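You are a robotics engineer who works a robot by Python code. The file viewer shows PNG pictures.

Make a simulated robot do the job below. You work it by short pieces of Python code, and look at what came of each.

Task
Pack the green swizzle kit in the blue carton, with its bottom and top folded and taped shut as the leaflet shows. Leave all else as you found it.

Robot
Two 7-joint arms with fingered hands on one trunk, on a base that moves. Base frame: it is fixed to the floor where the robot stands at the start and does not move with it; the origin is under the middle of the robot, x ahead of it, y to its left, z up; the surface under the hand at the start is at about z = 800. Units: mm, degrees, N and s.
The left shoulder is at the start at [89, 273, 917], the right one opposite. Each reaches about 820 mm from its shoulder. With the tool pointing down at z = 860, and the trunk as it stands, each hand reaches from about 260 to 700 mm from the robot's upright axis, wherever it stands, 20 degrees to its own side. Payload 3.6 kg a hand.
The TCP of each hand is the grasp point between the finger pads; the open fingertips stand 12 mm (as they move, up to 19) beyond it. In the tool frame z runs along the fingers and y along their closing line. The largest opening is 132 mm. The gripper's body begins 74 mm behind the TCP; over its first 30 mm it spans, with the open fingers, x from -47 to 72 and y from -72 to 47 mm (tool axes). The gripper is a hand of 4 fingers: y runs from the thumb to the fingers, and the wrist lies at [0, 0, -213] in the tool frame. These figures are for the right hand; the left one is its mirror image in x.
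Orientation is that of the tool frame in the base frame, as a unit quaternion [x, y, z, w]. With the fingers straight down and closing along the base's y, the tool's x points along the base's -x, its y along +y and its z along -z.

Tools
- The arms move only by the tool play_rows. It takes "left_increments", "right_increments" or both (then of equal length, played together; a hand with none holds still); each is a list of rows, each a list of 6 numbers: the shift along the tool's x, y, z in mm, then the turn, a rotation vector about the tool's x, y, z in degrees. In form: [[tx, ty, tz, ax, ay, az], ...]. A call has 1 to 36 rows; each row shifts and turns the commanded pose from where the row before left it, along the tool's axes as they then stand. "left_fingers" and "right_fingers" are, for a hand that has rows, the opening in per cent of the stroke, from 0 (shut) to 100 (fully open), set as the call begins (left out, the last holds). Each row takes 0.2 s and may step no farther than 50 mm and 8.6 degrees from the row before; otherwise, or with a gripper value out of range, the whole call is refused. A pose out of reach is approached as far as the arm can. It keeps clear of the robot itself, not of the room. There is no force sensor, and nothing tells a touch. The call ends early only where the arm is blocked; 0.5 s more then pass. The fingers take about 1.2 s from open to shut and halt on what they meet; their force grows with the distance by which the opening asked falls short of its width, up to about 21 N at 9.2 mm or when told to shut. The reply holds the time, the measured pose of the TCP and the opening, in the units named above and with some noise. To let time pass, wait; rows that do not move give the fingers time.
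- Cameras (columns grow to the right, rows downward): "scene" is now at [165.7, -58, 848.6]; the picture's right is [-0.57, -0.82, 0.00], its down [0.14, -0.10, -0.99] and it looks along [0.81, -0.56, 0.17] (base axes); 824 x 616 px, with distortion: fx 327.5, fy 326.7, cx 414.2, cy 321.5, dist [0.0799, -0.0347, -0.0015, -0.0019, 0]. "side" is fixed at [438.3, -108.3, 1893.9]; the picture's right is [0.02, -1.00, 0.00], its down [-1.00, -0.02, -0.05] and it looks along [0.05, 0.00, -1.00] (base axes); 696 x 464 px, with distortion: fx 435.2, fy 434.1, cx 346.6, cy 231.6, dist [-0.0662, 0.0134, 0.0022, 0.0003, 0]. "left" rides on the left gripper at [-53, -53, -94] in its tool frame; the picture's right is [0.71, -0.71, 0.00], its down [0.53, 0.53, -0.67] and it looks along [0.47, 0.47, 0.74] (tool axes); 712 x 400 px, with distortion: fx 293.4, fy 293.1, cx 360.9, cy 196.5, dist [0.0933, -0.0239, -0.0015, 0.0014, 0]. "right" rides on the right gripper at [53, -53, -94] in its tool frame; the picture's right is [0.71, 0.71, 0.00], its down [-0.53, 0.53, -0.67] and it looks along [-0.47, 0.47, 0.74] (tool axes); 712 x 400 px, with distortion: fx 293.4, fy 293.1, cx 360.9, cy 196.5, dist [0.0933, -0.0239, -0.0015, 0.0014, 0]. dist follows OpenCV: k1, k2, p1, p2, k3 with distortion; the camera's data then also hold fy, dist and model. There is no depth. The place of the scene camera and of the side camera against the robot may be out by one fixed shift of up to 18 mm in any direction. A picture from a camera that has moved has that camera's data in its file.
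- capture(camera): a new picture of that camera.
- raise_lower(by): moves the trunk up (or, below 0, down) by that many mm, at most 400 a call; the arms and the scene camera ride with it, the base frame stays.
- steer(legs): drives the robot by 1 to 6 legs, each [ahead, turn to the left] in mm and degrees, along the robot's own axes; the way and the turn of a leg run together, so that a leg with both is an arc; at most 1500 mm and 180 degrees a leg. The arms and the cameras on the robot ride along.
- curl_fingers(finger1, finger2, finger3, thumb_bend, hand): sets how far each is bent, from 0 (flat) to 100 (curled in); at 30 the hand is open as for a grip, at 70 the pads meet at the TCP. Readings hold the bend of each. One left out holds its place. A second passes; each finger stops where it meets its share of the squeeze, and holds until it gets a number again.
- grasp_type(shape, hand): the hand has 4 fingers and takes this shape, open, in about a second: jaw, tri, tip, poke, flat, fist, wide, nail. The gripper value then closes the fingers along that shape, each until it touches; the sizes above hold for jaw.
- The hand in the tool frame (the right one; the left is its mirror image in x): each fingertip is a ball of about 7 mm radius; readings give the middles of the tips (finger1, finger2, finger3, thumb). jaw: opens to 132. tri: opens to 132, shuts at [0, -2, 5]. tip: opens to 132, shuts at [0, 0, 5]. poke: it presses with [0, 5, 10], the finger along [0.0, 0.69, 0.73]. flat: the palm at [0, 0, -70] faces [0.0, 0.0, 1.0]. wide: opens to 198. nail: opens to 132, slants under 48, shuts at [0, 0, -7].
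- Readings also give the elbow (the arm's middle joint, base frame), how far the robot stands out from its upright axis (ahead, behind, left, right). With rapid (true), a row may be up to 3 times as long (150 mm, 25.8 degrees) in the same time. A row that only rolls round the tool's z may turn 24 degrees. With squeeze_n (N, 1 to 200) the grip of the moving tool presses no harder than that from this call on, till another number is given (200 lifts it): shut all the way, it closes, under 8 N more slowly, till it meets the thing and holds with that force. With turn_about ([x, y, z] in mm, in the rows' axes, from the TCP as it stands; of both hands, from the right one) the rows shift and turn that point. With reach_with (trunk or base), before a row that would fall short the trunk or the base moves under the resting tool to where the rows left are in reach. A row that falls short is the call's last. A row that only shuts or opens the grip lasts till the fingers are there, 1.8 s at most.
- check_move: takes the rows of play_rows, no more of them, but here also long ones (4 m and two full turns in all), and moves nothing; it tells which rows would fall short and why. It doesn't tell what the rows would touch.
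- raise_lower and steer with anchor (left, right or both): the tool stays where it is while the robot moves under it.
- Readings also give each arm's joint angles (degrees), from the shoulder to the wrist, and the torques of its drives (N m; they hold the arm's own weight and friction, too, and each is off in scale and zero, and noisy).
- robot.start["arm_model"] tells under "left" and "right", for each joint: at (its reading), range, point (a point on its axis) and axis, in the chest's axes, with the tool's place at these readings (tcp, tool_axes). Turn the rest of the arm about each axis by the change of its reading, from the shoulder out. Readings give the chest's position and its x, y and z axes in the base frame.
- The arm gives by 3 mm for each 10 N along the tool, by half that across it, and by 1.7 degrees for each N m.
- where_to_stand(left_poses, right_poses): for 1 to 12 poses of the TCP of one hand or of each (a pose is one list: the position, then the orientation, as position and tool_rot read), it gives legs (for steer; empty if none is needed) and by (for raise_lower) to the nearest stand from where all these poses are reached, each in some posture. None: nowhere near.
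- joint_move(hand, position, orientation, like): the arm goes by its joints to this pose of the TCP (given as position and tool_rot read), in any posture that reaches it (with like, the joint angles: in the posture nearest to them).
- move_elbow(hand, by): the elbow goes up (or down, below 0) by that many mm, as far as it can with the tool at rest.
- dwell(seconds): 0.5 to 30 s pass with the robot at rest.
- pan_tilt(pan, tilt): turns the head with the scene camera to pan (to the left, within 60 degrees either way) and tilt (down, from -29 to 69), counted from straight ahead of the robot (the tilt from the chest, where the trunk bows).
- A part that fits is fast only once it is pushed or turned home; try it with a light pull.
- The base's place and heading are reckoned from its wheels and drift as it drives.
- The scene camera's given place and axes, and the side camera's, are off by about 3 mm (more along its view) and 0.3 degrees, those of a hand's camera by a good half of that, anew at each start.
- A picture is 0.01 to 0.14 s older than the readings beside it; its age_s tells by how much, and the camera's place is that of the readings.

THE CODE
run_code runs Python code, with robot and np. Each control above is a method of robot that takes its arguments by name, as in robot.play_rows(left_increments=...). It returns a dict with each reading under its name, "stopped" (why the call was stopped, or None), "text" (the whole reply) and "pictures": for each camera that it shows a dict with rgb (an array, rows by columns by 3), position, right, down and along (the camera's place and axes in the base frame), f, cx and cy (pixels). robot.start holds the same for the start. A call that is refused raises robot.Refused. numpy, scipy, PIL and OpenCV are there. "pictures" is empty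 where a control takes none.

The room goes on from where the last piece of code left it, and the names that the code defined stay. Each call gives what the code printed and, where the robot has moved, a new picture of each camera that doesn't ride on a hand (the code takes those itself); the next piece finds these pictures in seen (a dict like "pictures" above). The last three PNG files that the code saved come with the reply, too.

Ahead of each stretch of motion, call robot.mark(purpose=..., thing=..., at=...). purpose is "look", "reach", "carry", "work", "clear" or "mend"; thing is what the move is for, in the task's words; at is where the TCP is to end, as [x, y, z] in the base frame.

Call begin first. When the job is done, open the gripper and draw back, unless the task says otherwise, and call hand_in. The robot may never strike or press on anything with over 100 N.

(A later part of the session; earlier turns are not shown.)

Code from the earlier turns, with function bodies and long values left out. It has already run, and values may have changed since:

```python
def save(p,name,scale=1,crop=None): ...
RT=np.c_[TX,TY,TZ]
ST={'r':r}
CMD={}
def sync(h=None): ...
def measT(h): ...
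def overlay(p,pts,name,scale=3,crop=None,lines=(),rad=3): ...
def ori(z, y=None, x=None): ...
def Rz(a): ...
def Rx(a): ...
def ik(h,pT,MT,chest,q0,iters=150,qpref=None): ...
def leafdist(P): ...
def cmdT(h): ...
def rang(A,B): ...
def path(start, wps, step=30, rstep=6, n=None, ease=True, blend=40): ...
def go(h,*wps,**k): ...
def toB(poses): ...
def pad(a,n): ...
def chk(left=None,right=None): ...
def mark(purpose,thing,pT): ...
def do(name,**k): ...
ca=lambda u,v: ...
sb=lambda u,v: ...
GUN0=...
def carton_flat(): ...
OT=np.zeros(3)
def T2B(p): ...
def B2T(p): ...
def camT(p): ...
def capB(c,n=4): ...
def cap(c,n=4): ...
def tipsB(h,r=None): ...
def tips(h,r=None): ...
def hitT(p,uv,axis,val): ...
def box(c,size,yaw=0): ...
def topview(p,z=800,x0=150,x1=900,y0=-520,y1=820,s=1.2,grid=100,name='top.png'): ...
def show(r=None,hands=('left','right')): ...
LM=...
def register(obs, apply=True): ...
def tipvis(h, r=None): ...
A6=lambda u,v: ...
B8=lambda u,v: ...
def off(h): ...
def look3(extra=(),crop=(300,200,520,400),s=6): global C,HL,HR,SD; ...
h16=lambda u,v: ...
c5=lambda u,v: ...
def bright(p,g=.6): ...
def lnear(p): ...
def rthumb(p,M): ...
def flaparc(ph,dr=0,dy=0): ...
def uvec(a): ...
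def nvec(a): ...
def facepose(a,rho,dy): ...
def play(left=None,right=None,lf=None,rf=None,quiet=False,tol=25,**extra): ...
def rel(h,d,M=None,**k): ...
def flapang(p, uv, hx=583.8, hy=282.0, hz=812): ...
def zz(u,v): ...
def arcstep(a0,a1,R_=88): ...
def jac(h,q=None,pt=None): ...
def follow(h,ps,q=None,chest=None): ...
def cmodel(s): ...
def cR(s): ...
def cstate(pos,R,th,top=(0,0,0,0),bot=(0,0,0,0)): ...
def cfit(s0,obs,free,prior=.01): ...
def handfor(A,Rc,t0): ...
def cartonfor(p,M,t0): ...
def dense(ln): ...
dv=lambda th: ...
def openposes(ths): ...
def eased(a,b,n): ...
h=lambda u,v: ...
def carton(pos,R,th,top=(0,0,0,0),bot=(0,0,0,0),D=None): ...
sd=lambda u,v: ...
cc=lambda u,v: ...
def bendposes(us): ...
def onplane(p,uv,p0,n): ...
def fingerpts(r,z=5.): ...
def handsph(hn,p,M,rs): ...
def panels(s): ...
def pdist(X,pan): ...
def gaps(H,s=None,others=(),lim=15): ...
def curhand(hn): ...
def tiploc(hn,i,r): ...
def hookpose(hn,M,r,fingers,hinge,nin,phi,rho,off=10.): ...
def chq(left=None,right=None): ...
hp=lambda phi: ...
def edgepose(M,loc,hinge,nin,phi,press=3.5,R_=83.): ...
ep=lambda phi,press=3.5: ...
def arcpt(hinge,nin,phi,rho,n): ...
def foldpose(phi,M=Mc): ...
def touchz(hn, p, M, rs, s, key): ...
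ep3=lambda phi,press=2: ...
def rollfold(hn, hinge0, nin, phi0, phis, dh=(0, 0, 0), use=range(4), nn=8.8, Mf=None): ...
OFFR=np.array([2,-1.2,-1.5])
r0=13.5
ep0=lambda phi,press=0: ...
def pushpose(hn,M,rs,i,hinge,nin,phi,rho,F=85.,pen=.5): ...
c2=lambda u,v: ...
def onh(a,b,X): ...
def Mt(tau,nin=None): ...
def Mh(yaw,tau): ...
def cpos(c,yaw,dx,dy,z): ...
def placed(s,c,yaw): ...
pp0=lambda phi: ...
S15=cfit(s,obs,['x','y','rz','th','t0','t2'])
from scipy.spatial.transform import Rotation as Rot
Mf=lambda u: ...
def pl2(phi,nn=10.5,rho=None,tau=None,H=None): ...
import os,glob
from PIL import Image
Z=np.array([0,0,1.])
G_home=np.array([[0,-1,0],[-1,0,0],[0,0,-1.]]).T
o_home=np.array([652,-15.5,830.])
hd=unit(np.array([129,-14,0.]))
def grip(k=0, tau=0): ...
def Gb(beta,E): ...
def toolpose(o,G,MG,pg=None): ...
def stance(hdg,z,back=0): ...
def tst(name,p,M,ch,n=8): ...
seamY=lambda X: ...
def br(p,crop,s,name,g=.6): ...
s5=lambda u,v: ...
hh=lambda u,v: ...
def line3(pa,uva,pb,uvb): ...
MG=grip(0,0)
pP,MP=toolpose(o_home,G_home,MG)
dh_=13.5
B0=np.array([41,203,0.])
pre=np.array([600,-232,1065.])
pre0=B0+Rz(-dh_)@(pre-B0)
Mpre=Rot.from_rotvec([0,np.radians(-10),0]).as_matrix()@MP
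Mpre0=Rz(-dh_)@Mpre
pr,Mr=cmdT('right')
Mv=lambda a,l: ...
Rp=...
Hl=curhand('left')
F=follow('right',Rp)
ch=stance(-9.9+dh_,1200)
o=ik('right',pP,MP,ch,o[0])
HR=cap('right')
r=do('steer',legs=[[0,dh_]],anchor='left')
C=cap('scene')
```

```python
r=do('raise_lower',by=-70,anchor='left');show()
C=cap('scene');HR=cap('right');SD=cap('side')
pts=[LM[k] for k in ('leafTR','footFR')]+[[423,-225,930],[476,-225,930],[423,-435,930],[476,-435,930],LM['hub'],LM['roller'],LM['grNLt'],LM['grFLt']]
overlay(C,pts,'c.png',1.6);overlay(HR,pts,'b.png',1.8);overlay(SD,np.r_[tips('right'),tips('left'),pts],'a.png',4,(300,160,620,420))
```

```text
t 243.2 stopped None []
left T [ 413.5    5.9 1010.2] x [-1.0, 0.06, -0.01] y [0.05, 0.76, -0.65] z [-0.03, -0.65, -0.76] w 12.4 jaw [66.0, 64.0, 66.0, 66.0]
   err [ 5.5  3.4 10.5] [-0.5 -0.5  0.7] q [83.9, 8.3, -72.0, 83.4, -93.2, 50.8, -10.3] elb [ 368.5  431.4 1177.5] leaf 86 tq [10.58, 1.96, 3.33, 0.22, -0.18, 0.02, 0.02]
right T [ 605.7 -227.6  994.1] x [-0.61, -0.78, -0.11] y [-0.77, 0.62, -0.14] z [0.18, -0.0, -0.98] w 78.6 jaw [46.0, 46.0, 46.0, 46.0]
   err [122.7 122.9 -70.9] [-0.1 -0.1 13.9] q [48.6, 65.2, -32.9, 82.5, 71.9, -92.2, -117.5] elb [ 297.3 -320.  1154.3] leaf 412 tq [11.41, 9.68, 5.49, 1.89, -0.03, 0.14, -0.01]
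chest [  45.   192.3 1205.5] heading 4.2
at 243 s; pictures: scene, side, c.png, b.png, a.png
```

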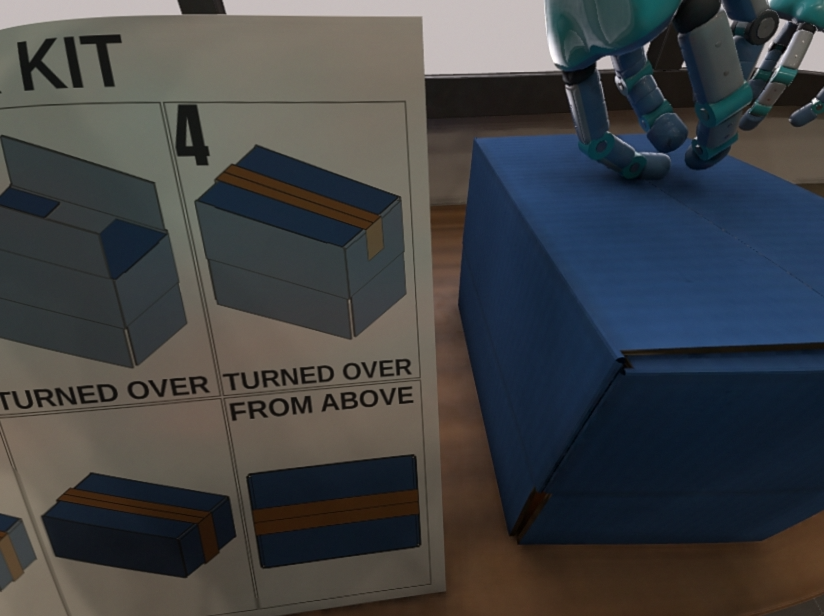

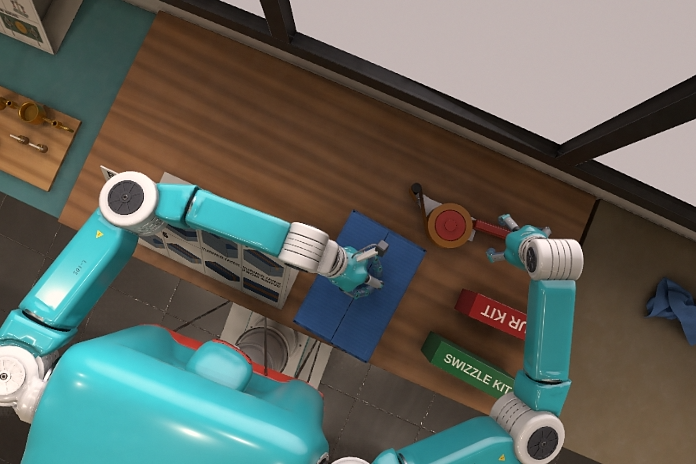

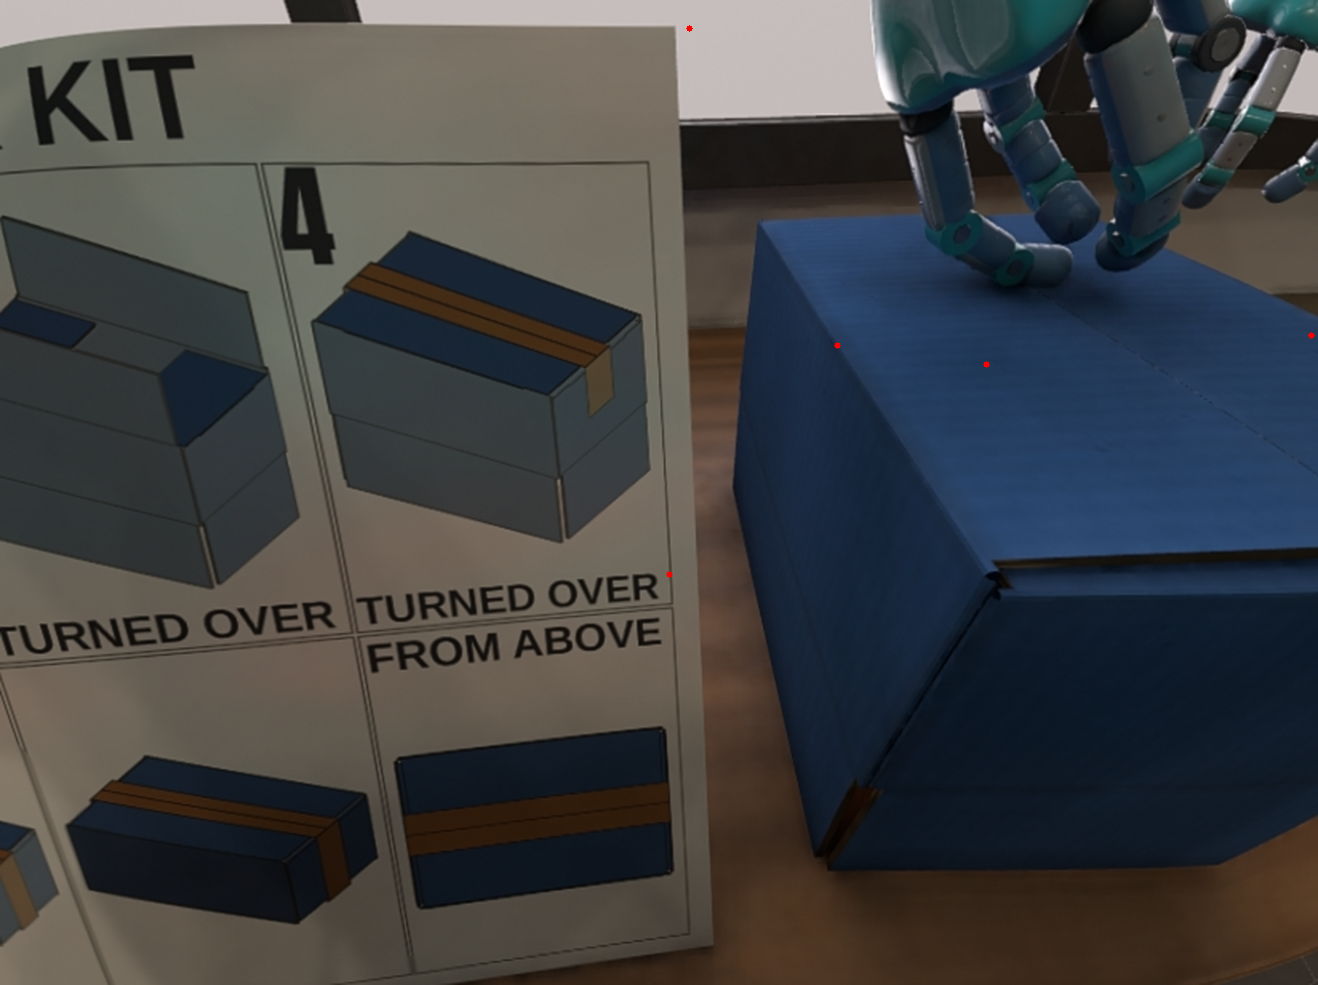

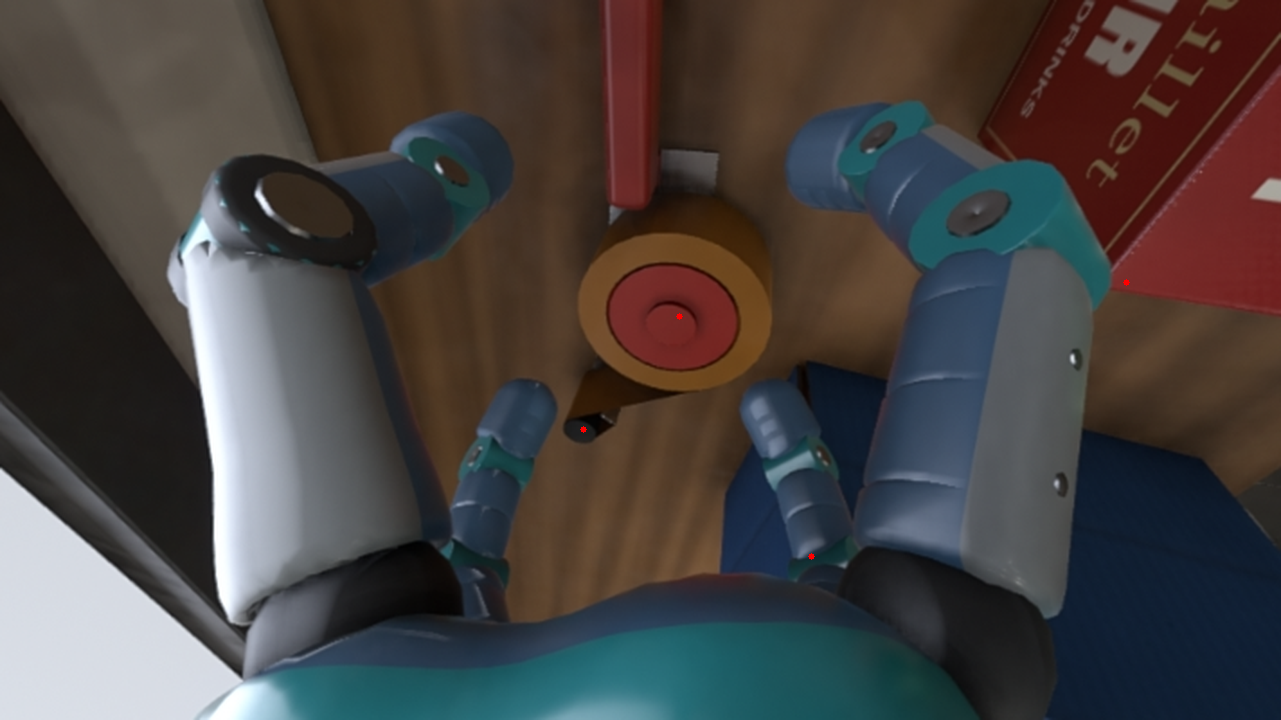

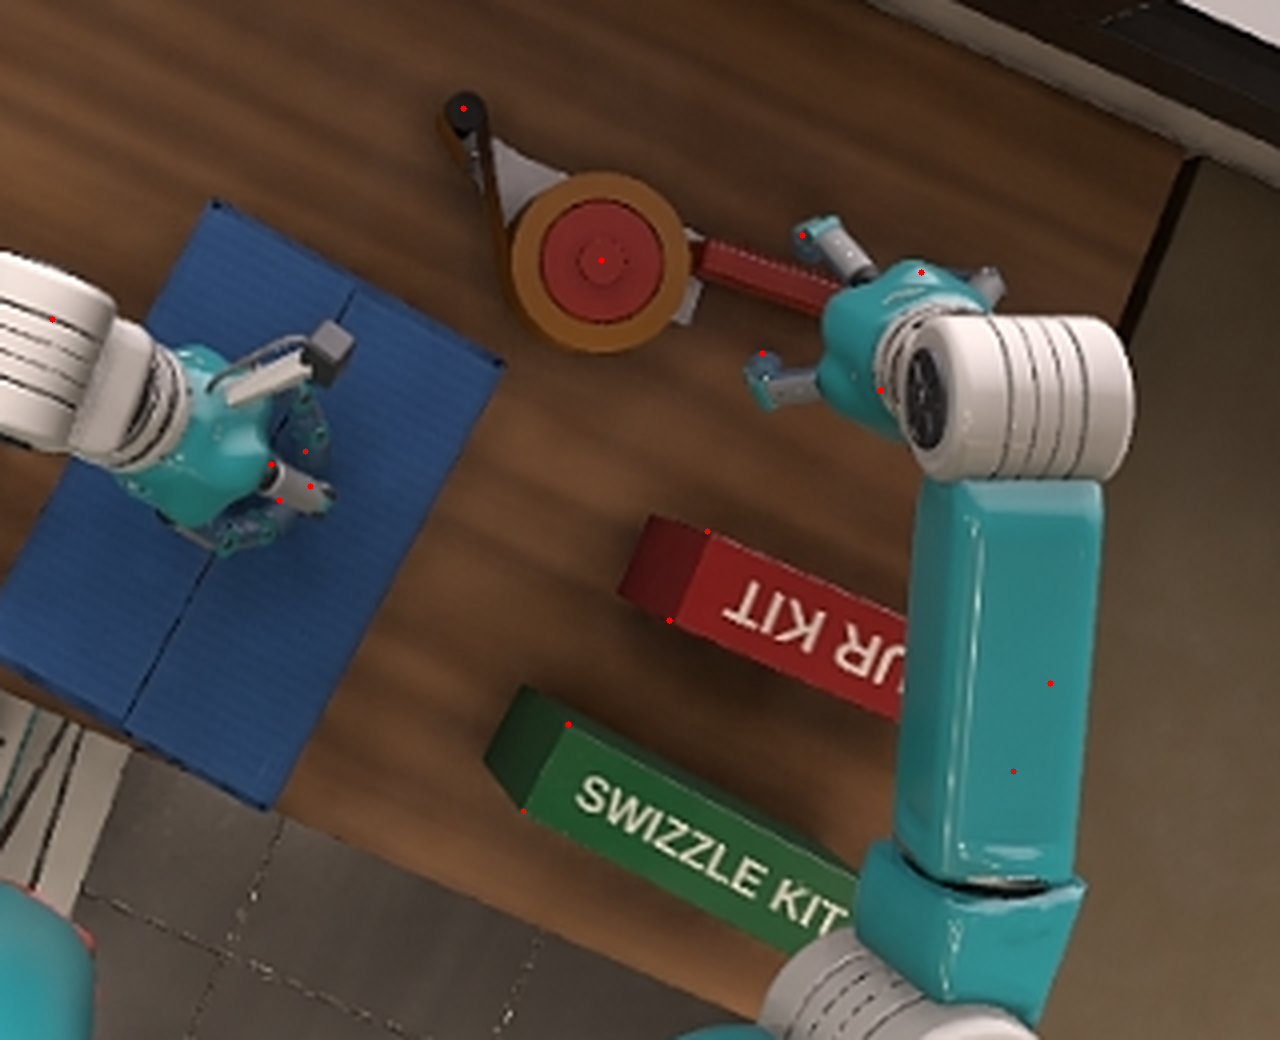

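```python
CB=capB('scene',4);RB=capB('right',4);tv=tipvis('right')
obs=[(CB,LM['leafTR'],np.array([675,27])/1.6),(RB,(602,-126.5,860),np.array([671,324])/1.8),(RB,LM['roller'],np.array([580,430])/1.8),(RB,LM['redFLb'],np.array([979,135])/1.8),(RB,(476,-225,930),np.array([1112,291])/1.8),
 ('side',tv[1],np.array([300+762/4,160+368/4])),('side',tv[2],np.array([300+808/4,160+242/4]))]
old=(OT.copy(),RT.copy())
register(obs);sync();show()
C=cap('scene');HR=cap('right');HL=cap('left')
s=dict(S15);s['t1']=s['t3']=90;s['t0']=90;s['t2']=90;l=cmodel(s)[1]
hl=[[GUN0['h0']+[dx,0,17],GUN0['h1']+[dx,0,17]] for dx in (-10.5,10.5)]
overlay(C,pts,'c.png',1.6,lines=l);overlay(HR,pts,'b.png',1.8,lines=l+hl);overlay(HL,tips('left'),'a.png',1.6,lines=l)
```

```text
reg [-8.62, 8.65, -23.71] rms 1.07 [ 0.2  0.3  0.6 -0.2 -0.5  0.7  2.   0.9 -1.9 -0.7  0.1 -1.7 -0.8 -1.4]
t 243.2 stopped None []
left T [ 411.2    2.5 1010.2] x [-1.0, 0.06, -0.01] y [0.05, 0.76, -0.65] z [-0.03, -0.65, -0.76] w 12.4 jaw [66.0, 64.0, 66.0, 66.0]
   err [0. 0. 0.] [0. 0. 0.] q [83.9, 8.3, -72.0, 83.4, -93.2, 50.8, -10.3] elb [ 366.1  428.  1177.5] leaf 88 tq [10.58, 1.96, 3.33, 0.22, -0.18, 0.02, 0.02]
right T [ 603.5 -231.   994.1] x [-0.61, -0.78, -0.11] y [-0.77, 0.62, -0.14] z [0.18, 0.0, -0.98] w 78.6 jaw [46.0, 46.0, 46.0, 46.0]
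   err [0. 0. 0.] [0. 0. 0.] q [48.6, 65.2, -32.9, 82.5, 71.9, -92.2, -117.5] elb [ 295.  -323.4 1154.3] leaf 415 tq [11.41, 9.68, 5.49, 1.89, -0.03, 0.14, -0.01]
chest [  42.7  188.9 1205.5] heading 4.2
at 243 s; pictures: c.png, b.png, a.png
```

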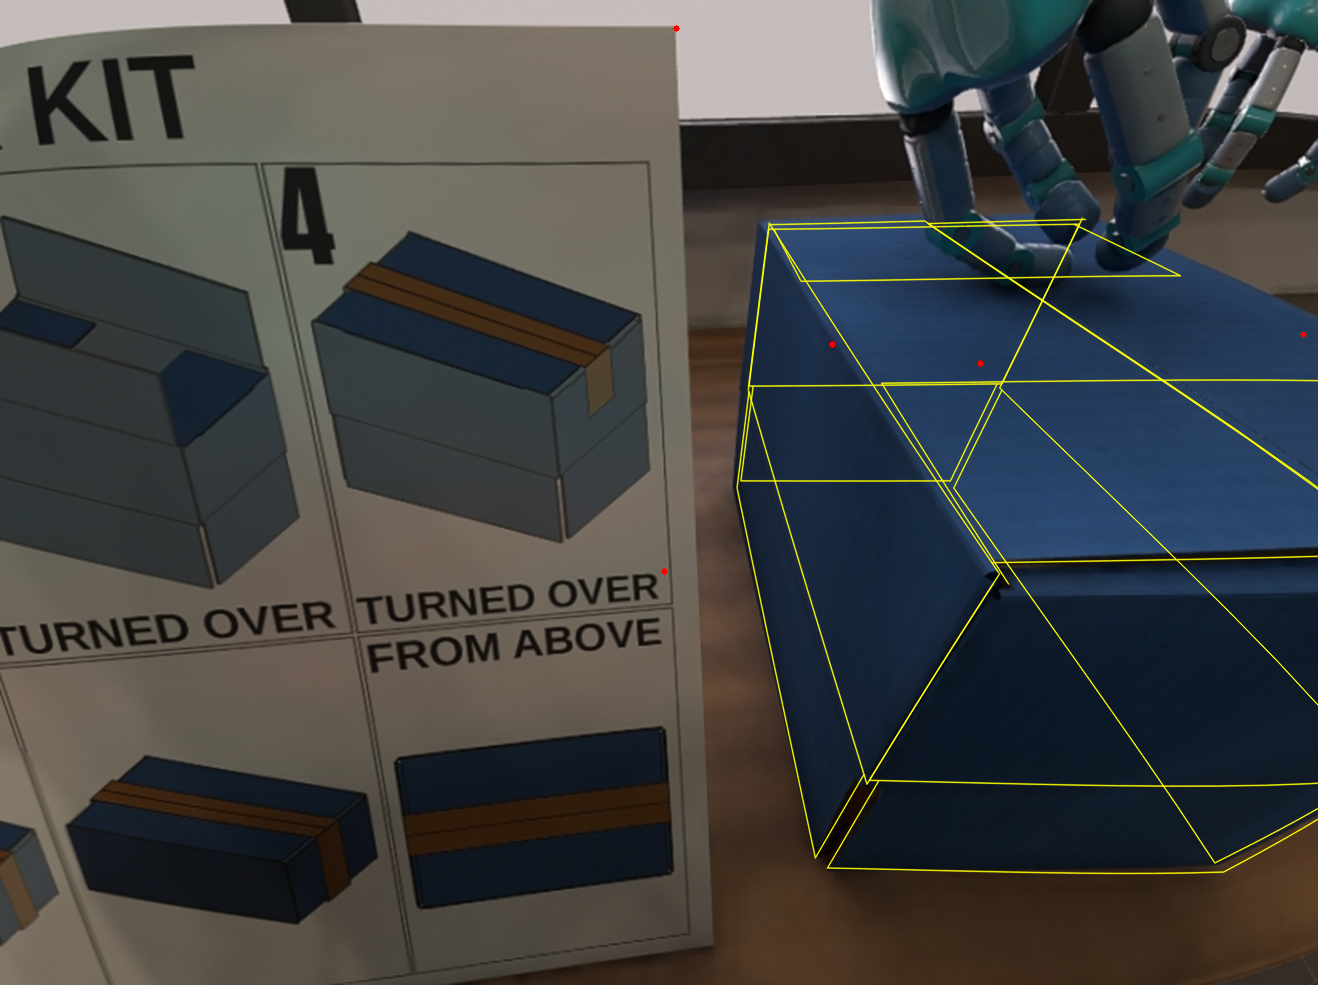

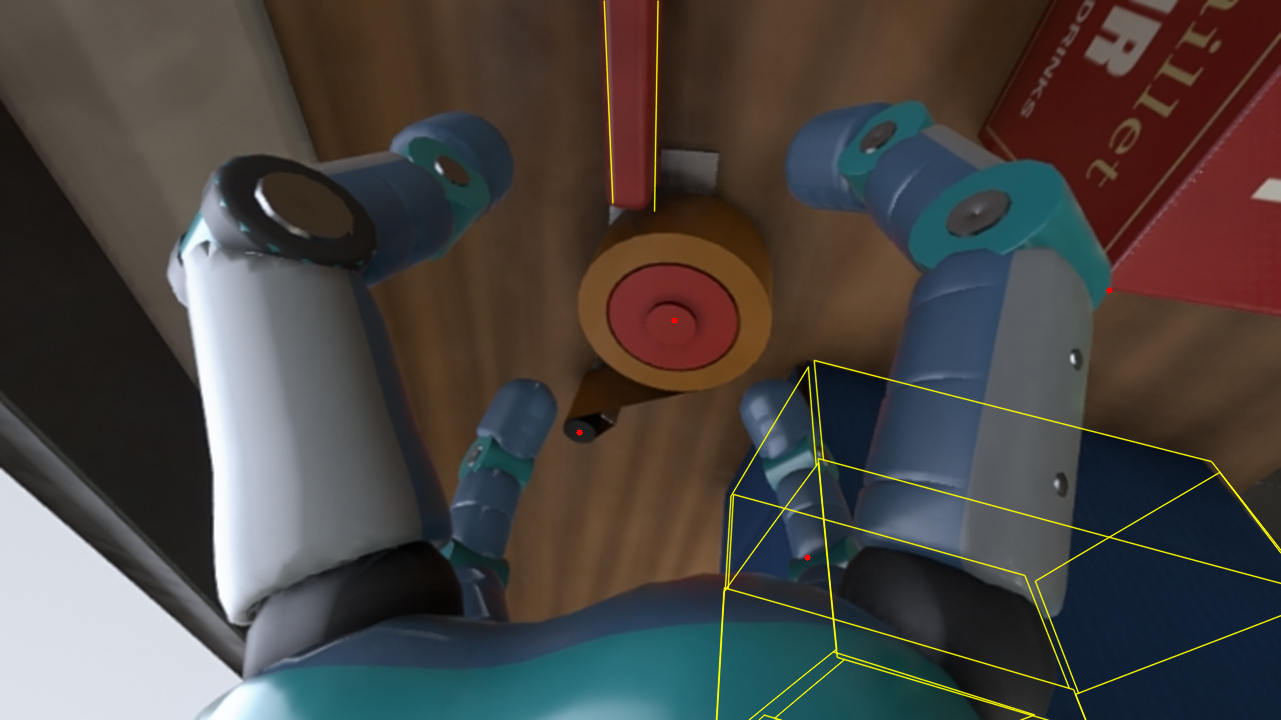

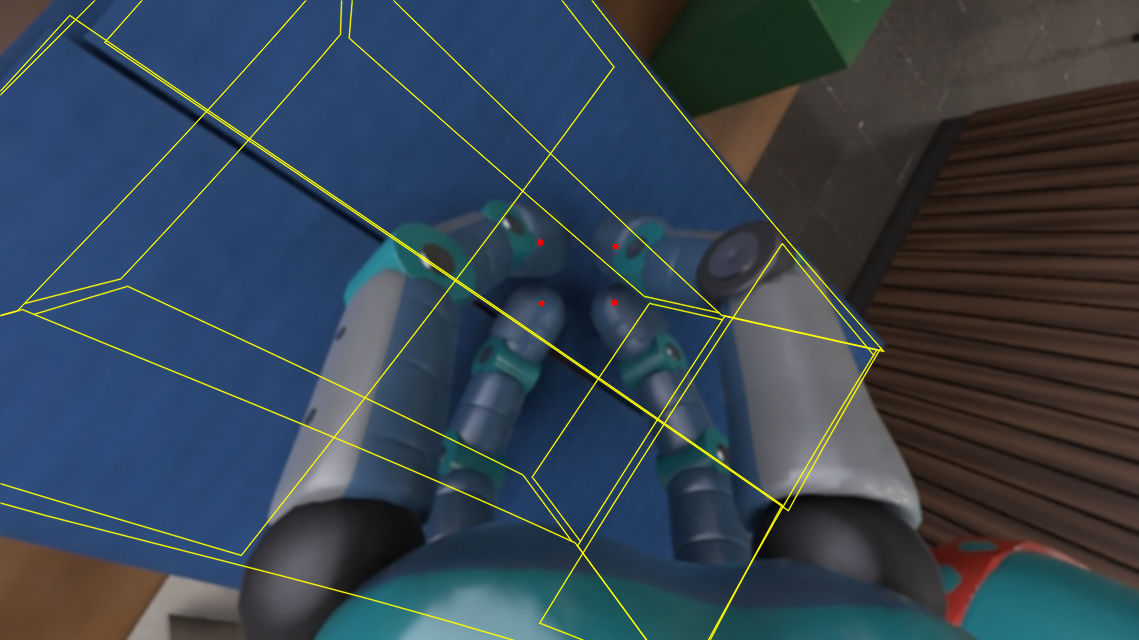

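```python
def gunsph(o,G):
    S=[]
    for a in np.radians(np.arange(0,360,12)):
        for z in (-20,0,20): S.append(([111+50*np.cos(a),50+50*np.sin(a),z],4.5,'roll'))
    for z in (-27,0,27): S.append(([111,50,z*1.1],14,'hub'));S.append(([0,0,z*.6],12.5,'roller'));S.append(([12,21,z],3,'blade'))
    for t in np.arange(0,130,8):
        for z in (-7,7): S.append((np.array([167,20,z])+hd*t,10.5,'handle'))
    for g1 in np.arange(15,175,10):
        for g2 in (12,60) if g1>50 else (12,): S.append(([g1,g2,28],3,'plate'))
    return np.array([o+G@np.array(s[0],float) for s in S]),np.array([s[1] for s in S]),[s[2] for s in S]
def gap2(A,B,skip=()):
    k=[i for i,n in enumerate(B[2]) if n not in skip]
    d=np.linalg.norm(A[0][:,None]-B[0][k][None],axis=2)-A[1][:,None]-B[1][k][None];i,j=np.unravel_index(d.argmin(),d.shape);return round(float(d[i,j]),1),A[2][i],B[2][k[j]]
Gs=gunsph(o_home,G_home)
for t in (42,46,50):
    gc=np.array([167,20,0.])+hd*t;pP,MP=toolpose(o_home,G_home,MG)
    print(t,[gap2(handsph('right',pP,MP,r),Gs,('handle',)) for r in (27,38,46)])
gc=np.array([167,20,0.])+hd*46;pP,MP=toolpose(o_home,G_home,MG)
Rp=go('right',(pP+[-6,0,70]-OFFR,MP),(pP-OFFR,MP),n=9,blend=25)
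print(chq(right=Rp))
mark('reach','tape gun',pP)
play(left=rel('left',[0,0,-9],n=2),right=Rp,rf=52)
HR=cap('right');overlay(HR,tips('right'),'b.png',1.8,lines=hl);print(tips('right'))
```

```text
42 [(6.6, 'f2.3', 'roll'), (3.6, 'f2.3', 'roll'), (1.1, 'f2.3', 'roll')]
46 [(10.6, 'f2.3', 'roll'), (7.1, 'f2.3', 'roll'), (4.8, 'f2.3', 'roll')]
50 [(14.5, 'f2.3', 'roll'), (10.7, 'f2.3', 'roll'), (8.6, 'f2.3', 'roll')]
every row is in reach
t 246.2 stopped None []
left T [ 412.2    3.2 1007.3] x [-1.0, 0.06, -0.02] y [0.06, 0.76, -0.65] z [-0.03, -0.65, -0.76] w 12.4 jaw [66.0, 67.0, 66.0, 66.0]
   err [1.  0.7 6.1] [-0.2 -0.3 -0. ] q [83.5, 8.2, -72.4, 83.2, -93.6, 50.2, -10.5] elb [ 367.   427.5 1171.7] leaf 85 tq [8.29, 2.01, -1.28, -0.92, -0.13, 1.4, 0.06]
right T [ 633.7 -226.2  832.2] x [-0.63, -0.78, -0.01] y [-0.78, 0.63, 0.0] z [-0.0, 0.01, -1.0] w 68.5 jaw [49.0, 49.0, 49.0, 49.0]
   err [-1.3  0.8  0.7] [ 0.4  0.  -0. ] q [52.9, 44.3, -42.1, 43.3, 65.6, -81.9, -134.6] elb [ 350.3 -238.9 1100. ] leaf 377 tq [14.78, 8.52, 3.71, 2.05, 0.0, 0.01, -0.09]
chest [  42.2  189.  1205.5] heading 4.2
[[ 607.5 -258.5  827.7]
 [ 602.  -200.4  827.8]
 [ 659.5 -194.1  827. ]
 [ 664.9 -251.5  826.7]]
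at 246 s; pictures: scene, side, b.png
```

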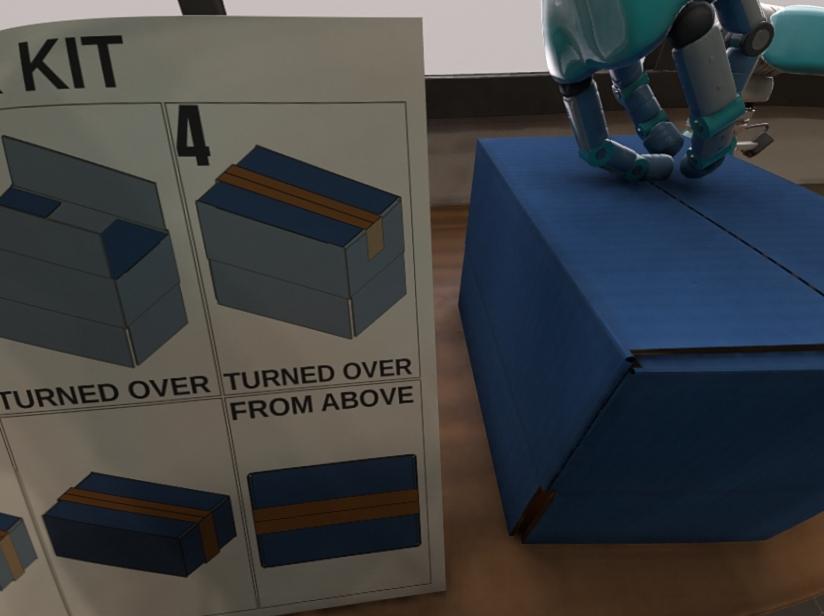

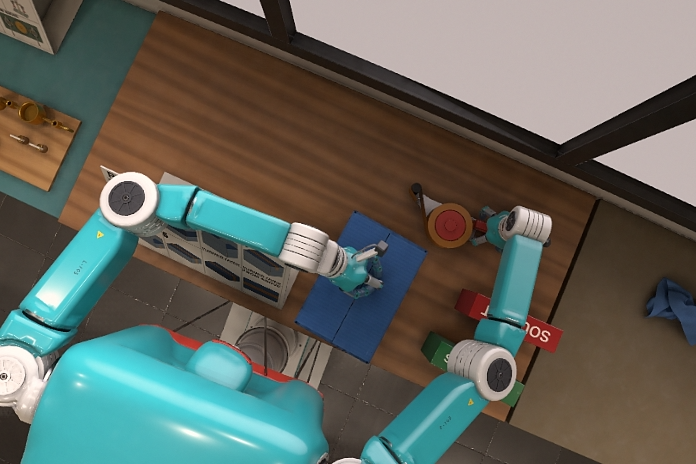

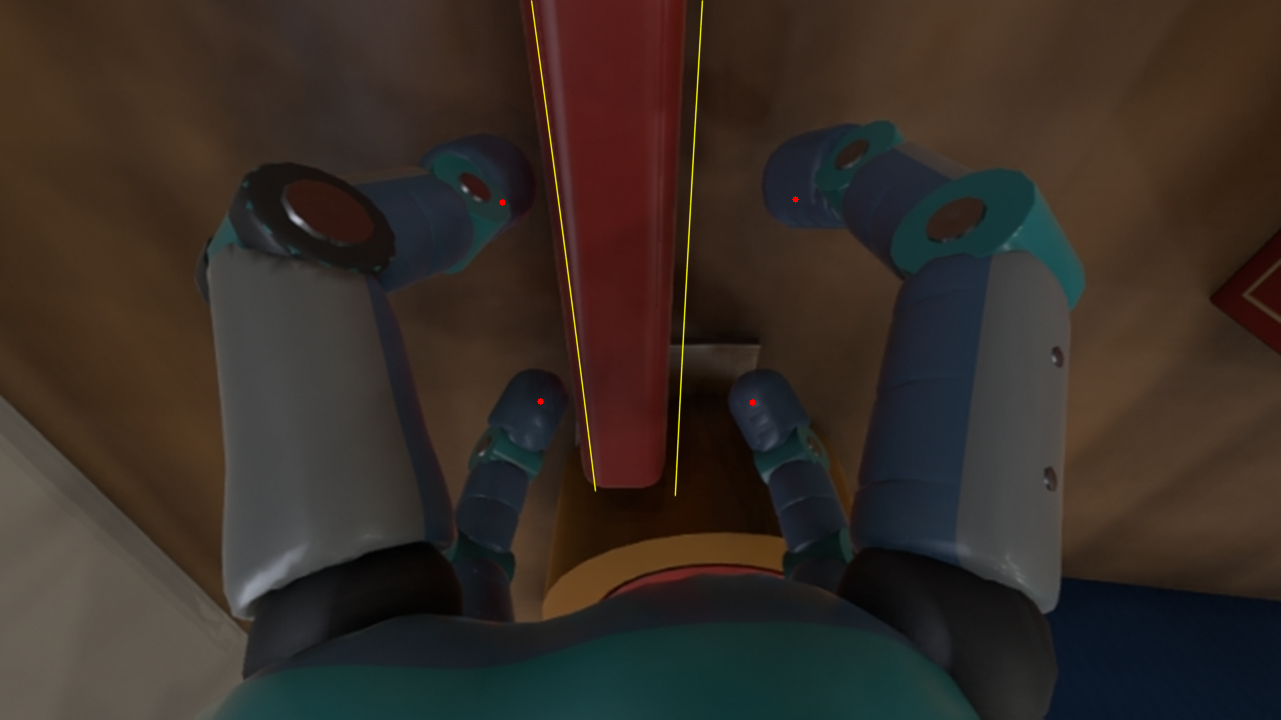

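```python
e1=[onplane(HR,np.array(uv)/1.8,[0,0,845],Z) for uv in ((524,5),(578,440),(686,5),(668,440))];print(np.round(e1,1))
pm,Mm=measT('right');mid=lambda Y:(np.interp(Y,[e1[0][1],e1[1][1]],[e1[0][0],e1[1][0]])+np.interp(Y,[e1[2][1],e1[3][1]],[e1[2][0],e1[3][0]]))/2
print(mid(pm[1]),mid(-200),mid(-260))
d=np.array([mid(pm[1])-pm[0],-1,-2]);print(d)
mark('reach','tape gun',pm+d)
ps=rel('right',d,n=1);play(right=ps*6,rf=0,squeeze_n=200)
HR=cap('right');overlay(HR,tips('right'),'b.png',1.8,lines=hl);print(tips('right'));HRg=HR
```

```text
[[ 655.2 -287.8  845. ]
 [ 647.3 -200.7  845. ]
 [ 634.9 -290.1  845. ]
 [ 625.7 -203.   845. ]]
638.8919478031785 636.520125990824 642.1928722194245
[ 5.2 -1.  -2. ]
t 248.5 stopped None []
right T [ 638.3 -229.   828.9] x [-0.63, -0.78, -0.0] y [-0.78, 0.63, 0.01] z [-0.0, 0.01, -1.0] w 31.7 jaw [62.0, 62.0, 62.0, 61.0]
   err [-1.9 -1.  -0.6] [ 0.3  0.1 -0. ] q [54.4, 42.6, -42.4, 38.9, 65.3, -81.0, -136.6] elb [ 358.2 -225.6 1099.9] leaf 371 tq [15.15, 7.18, 3.26, 2.03, 0.06, 0.11, -0.09]
chest [  42.1  189.  1205.5] heading 4.2
[[ 625.3 -245.7  825.4]
 [ 622.  -216.4  824.6]
 [ 650.8 -212.6  825.2]
 [ 654.2 -241.1  825.3]]
at 249 s; pictures: scene, side, b.png
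```

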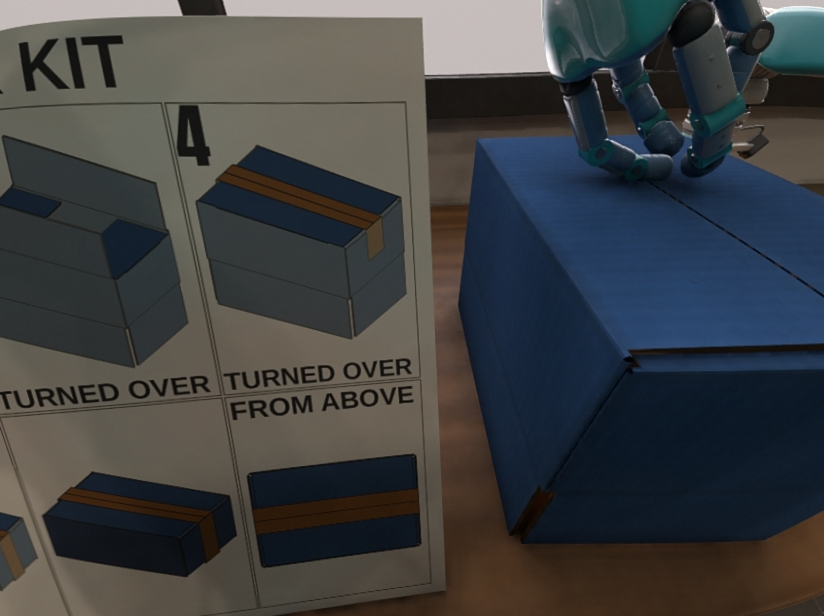

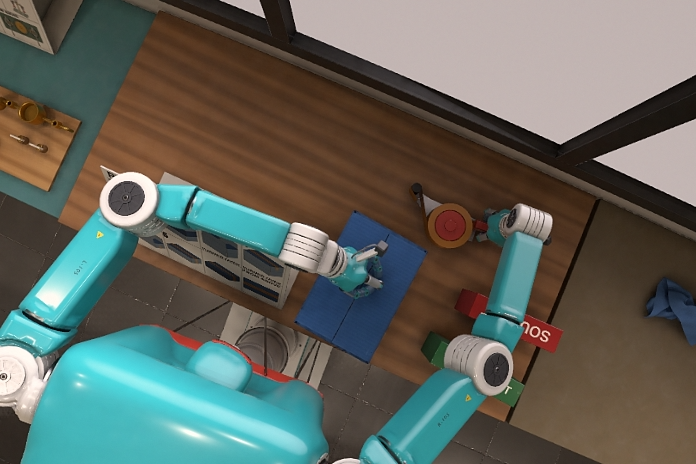

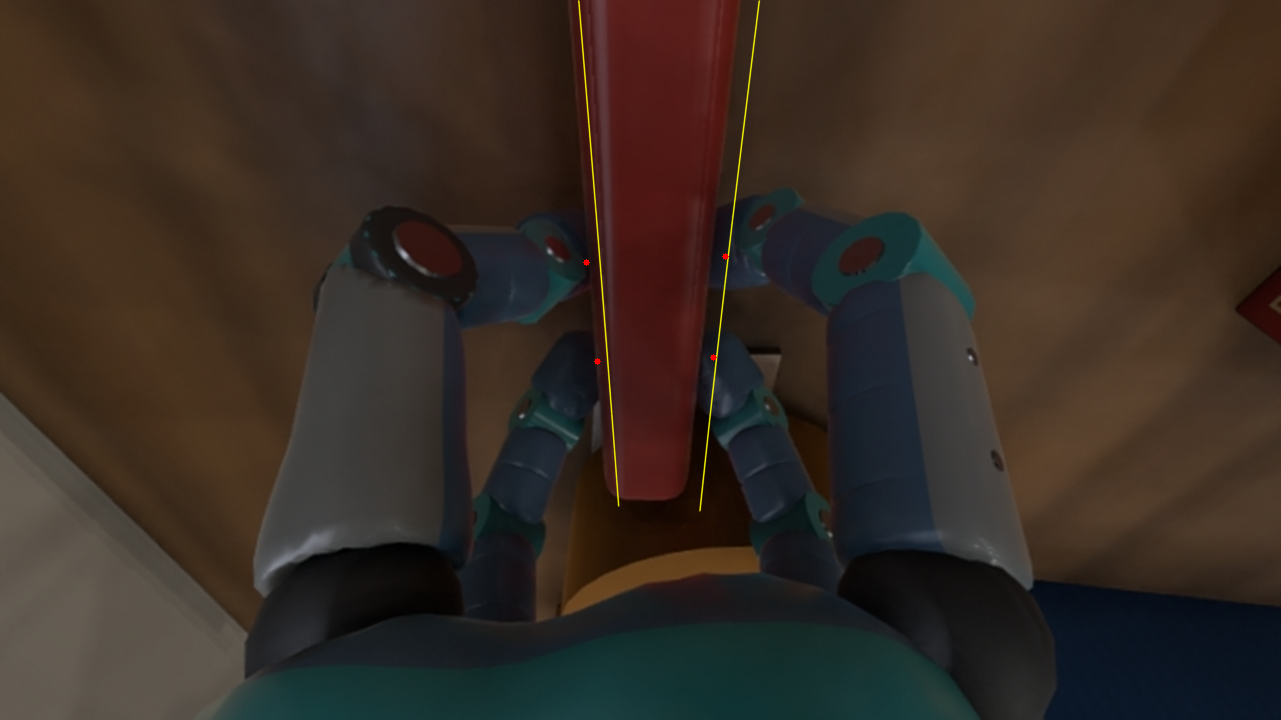

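```python
pm,Mm=measT('right');PICK=(cmdT('right'),(pm,Mm));tq0=np.array(ST['r']['right_joint torques'])
MG=G_home.T@Mm;gc=G_home.T@(pm-o_home);print(gc,MG)
def gunnow():
    p,M=measT('right');G=M@MG.T;return p-G@gc,G
def gunlines(o,G):
    T=lambda v:o+G@np.array(v,float);a=np.radians(np.arange(0,361,20));L=[]
    for z in (-27,27): L.append([T([12.5*np.cos(t),12.5*np.sin(t),z]) for t in a])
    for z in (-24,24): L.append([T([111+54*np.cos(t),50+54*np.sin(t),z]) for t in a])
    hp=np.cross([0,0,1.],hd);h0=np.array([167,18,0.])
    L.append([T(h0+hd*t+hp*w+[0,0,-15]) for t,w in ((0,-10.5),(130,-10.5),(130,10.5),(0,10.5),(0,-10.5))])
    L.append([T([13.5,23,-26]),T([13.5,23,26])]);return L
mark('carry','tape gun',pm+[0,0,40])
play(right=rel('right',[-4,0,40],n=5))
print(np.array(ST['r']['right_joint torques'])-tq0)
HR=cap('right');SD=cap('side');gl=gunlines(*gunnow())
overlay(HR,tips('right'),'b.png',1.8,lines=gl);overlay(SD,tips('right'),'a.png',7,(390,160,560,280),lines=gl);print(tips('right'))
```

```text
[213.5  13.7   1.1] [[ 0.8 -0.6 -0. ]
 [ 0.6  0.8  0. ]
 [ 0.  -0.   1. ]]
t 250.7 stopped None []
right T [ 635.  -227.8  868. ] x [-0.63, -0.78, 0.0] y [-0.78, 0.63, 0.0] z [-0.0, -0.0, -1.0] w 32.0 jaw [62.0, 62.0, 62.0, 60.0]
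   err [-1.1  0.2 -1.5] [-0.1  0.2  0.1] q [53.9, 47.4, -41.1, 49.2, 66.0, -86.6, -131.7] elb [ 348.6 -247.6 1111.6] leaf 385 tq [16.15, 9.56, 5.11, 2.5, 0.36, 0.0, -0.04]
chest [  42.4  188.8 1205.5] heading 4.2
[ 1.   2.4  1.9  0.5  0.3 -0.1  0. ]
[[ 622.1 -244.6  864.7]
 [ 618.3 -214.9  863.1]
 [ 647.5 -211.4  864.1]
 [ 650.9 -239.9  864.5]]
at 251 s; pictures: scene, side, b.png, a.png
```

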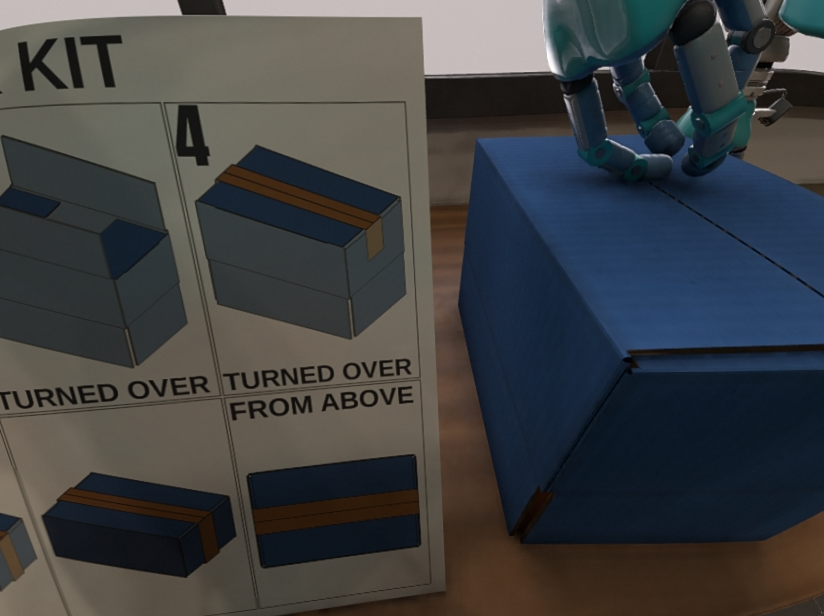

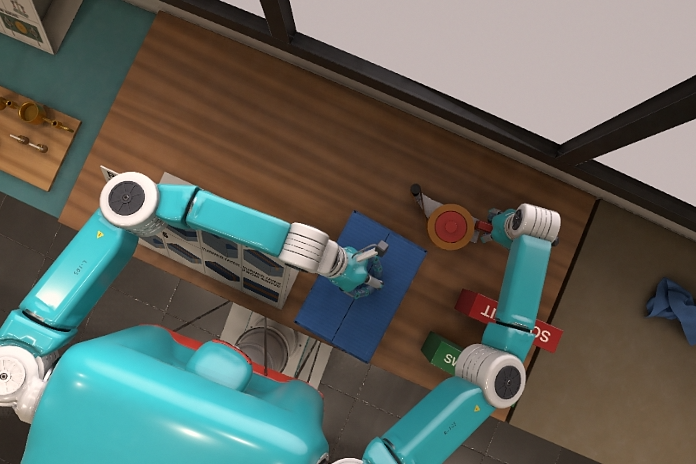

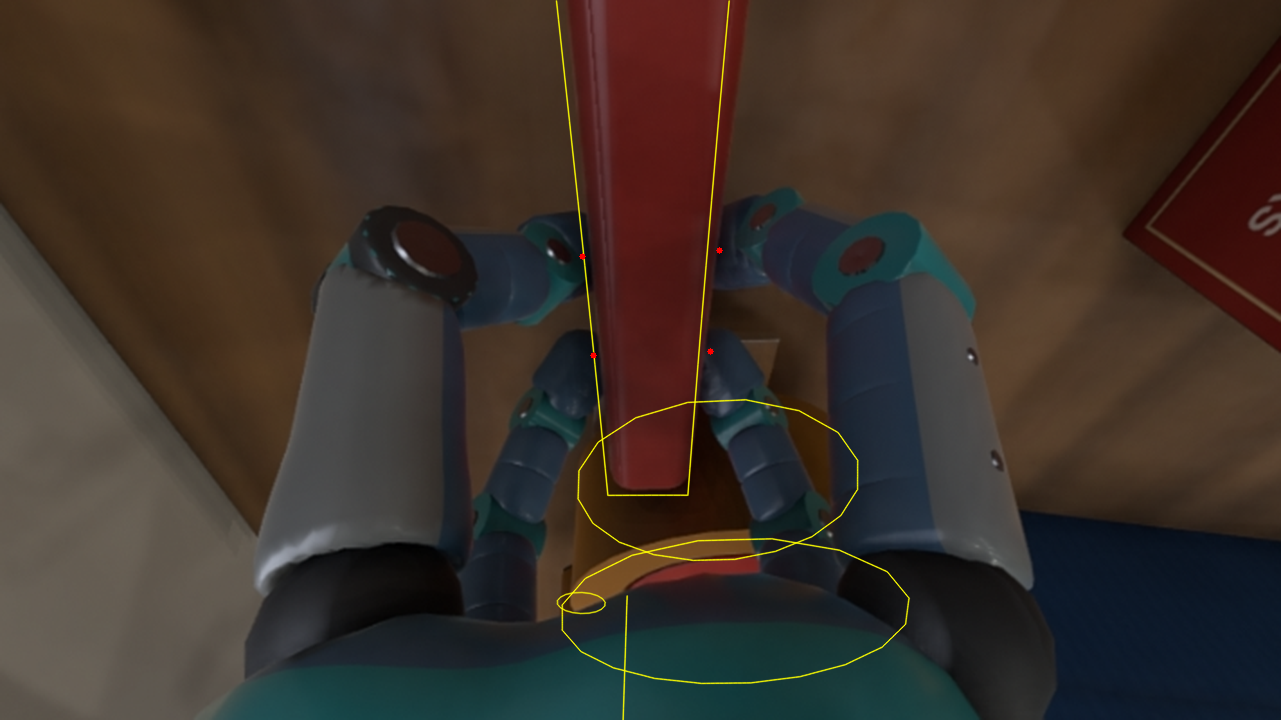

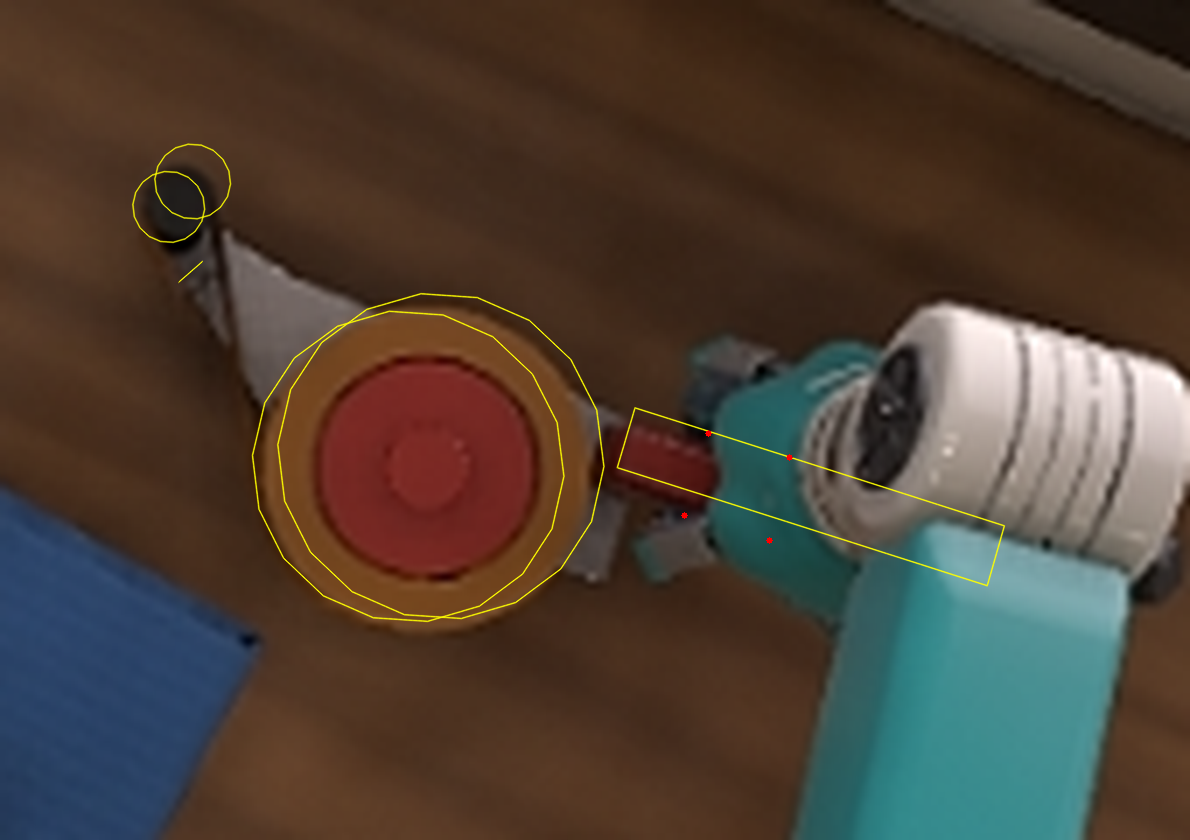

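```python
br(HRg,(290,150,490,350),5,'a.png',.55);br(HR,(290,150,490,350),5,'b.png',.55)
im=np.hstack([np.array(Image.open('a.png')),np.array(Image.open('b.png'))]);Image.fromarray(im).save('c.png');os.remove('a.png');os.remove('b.png')
```

```text
at 251 s; pictures: c.png
```

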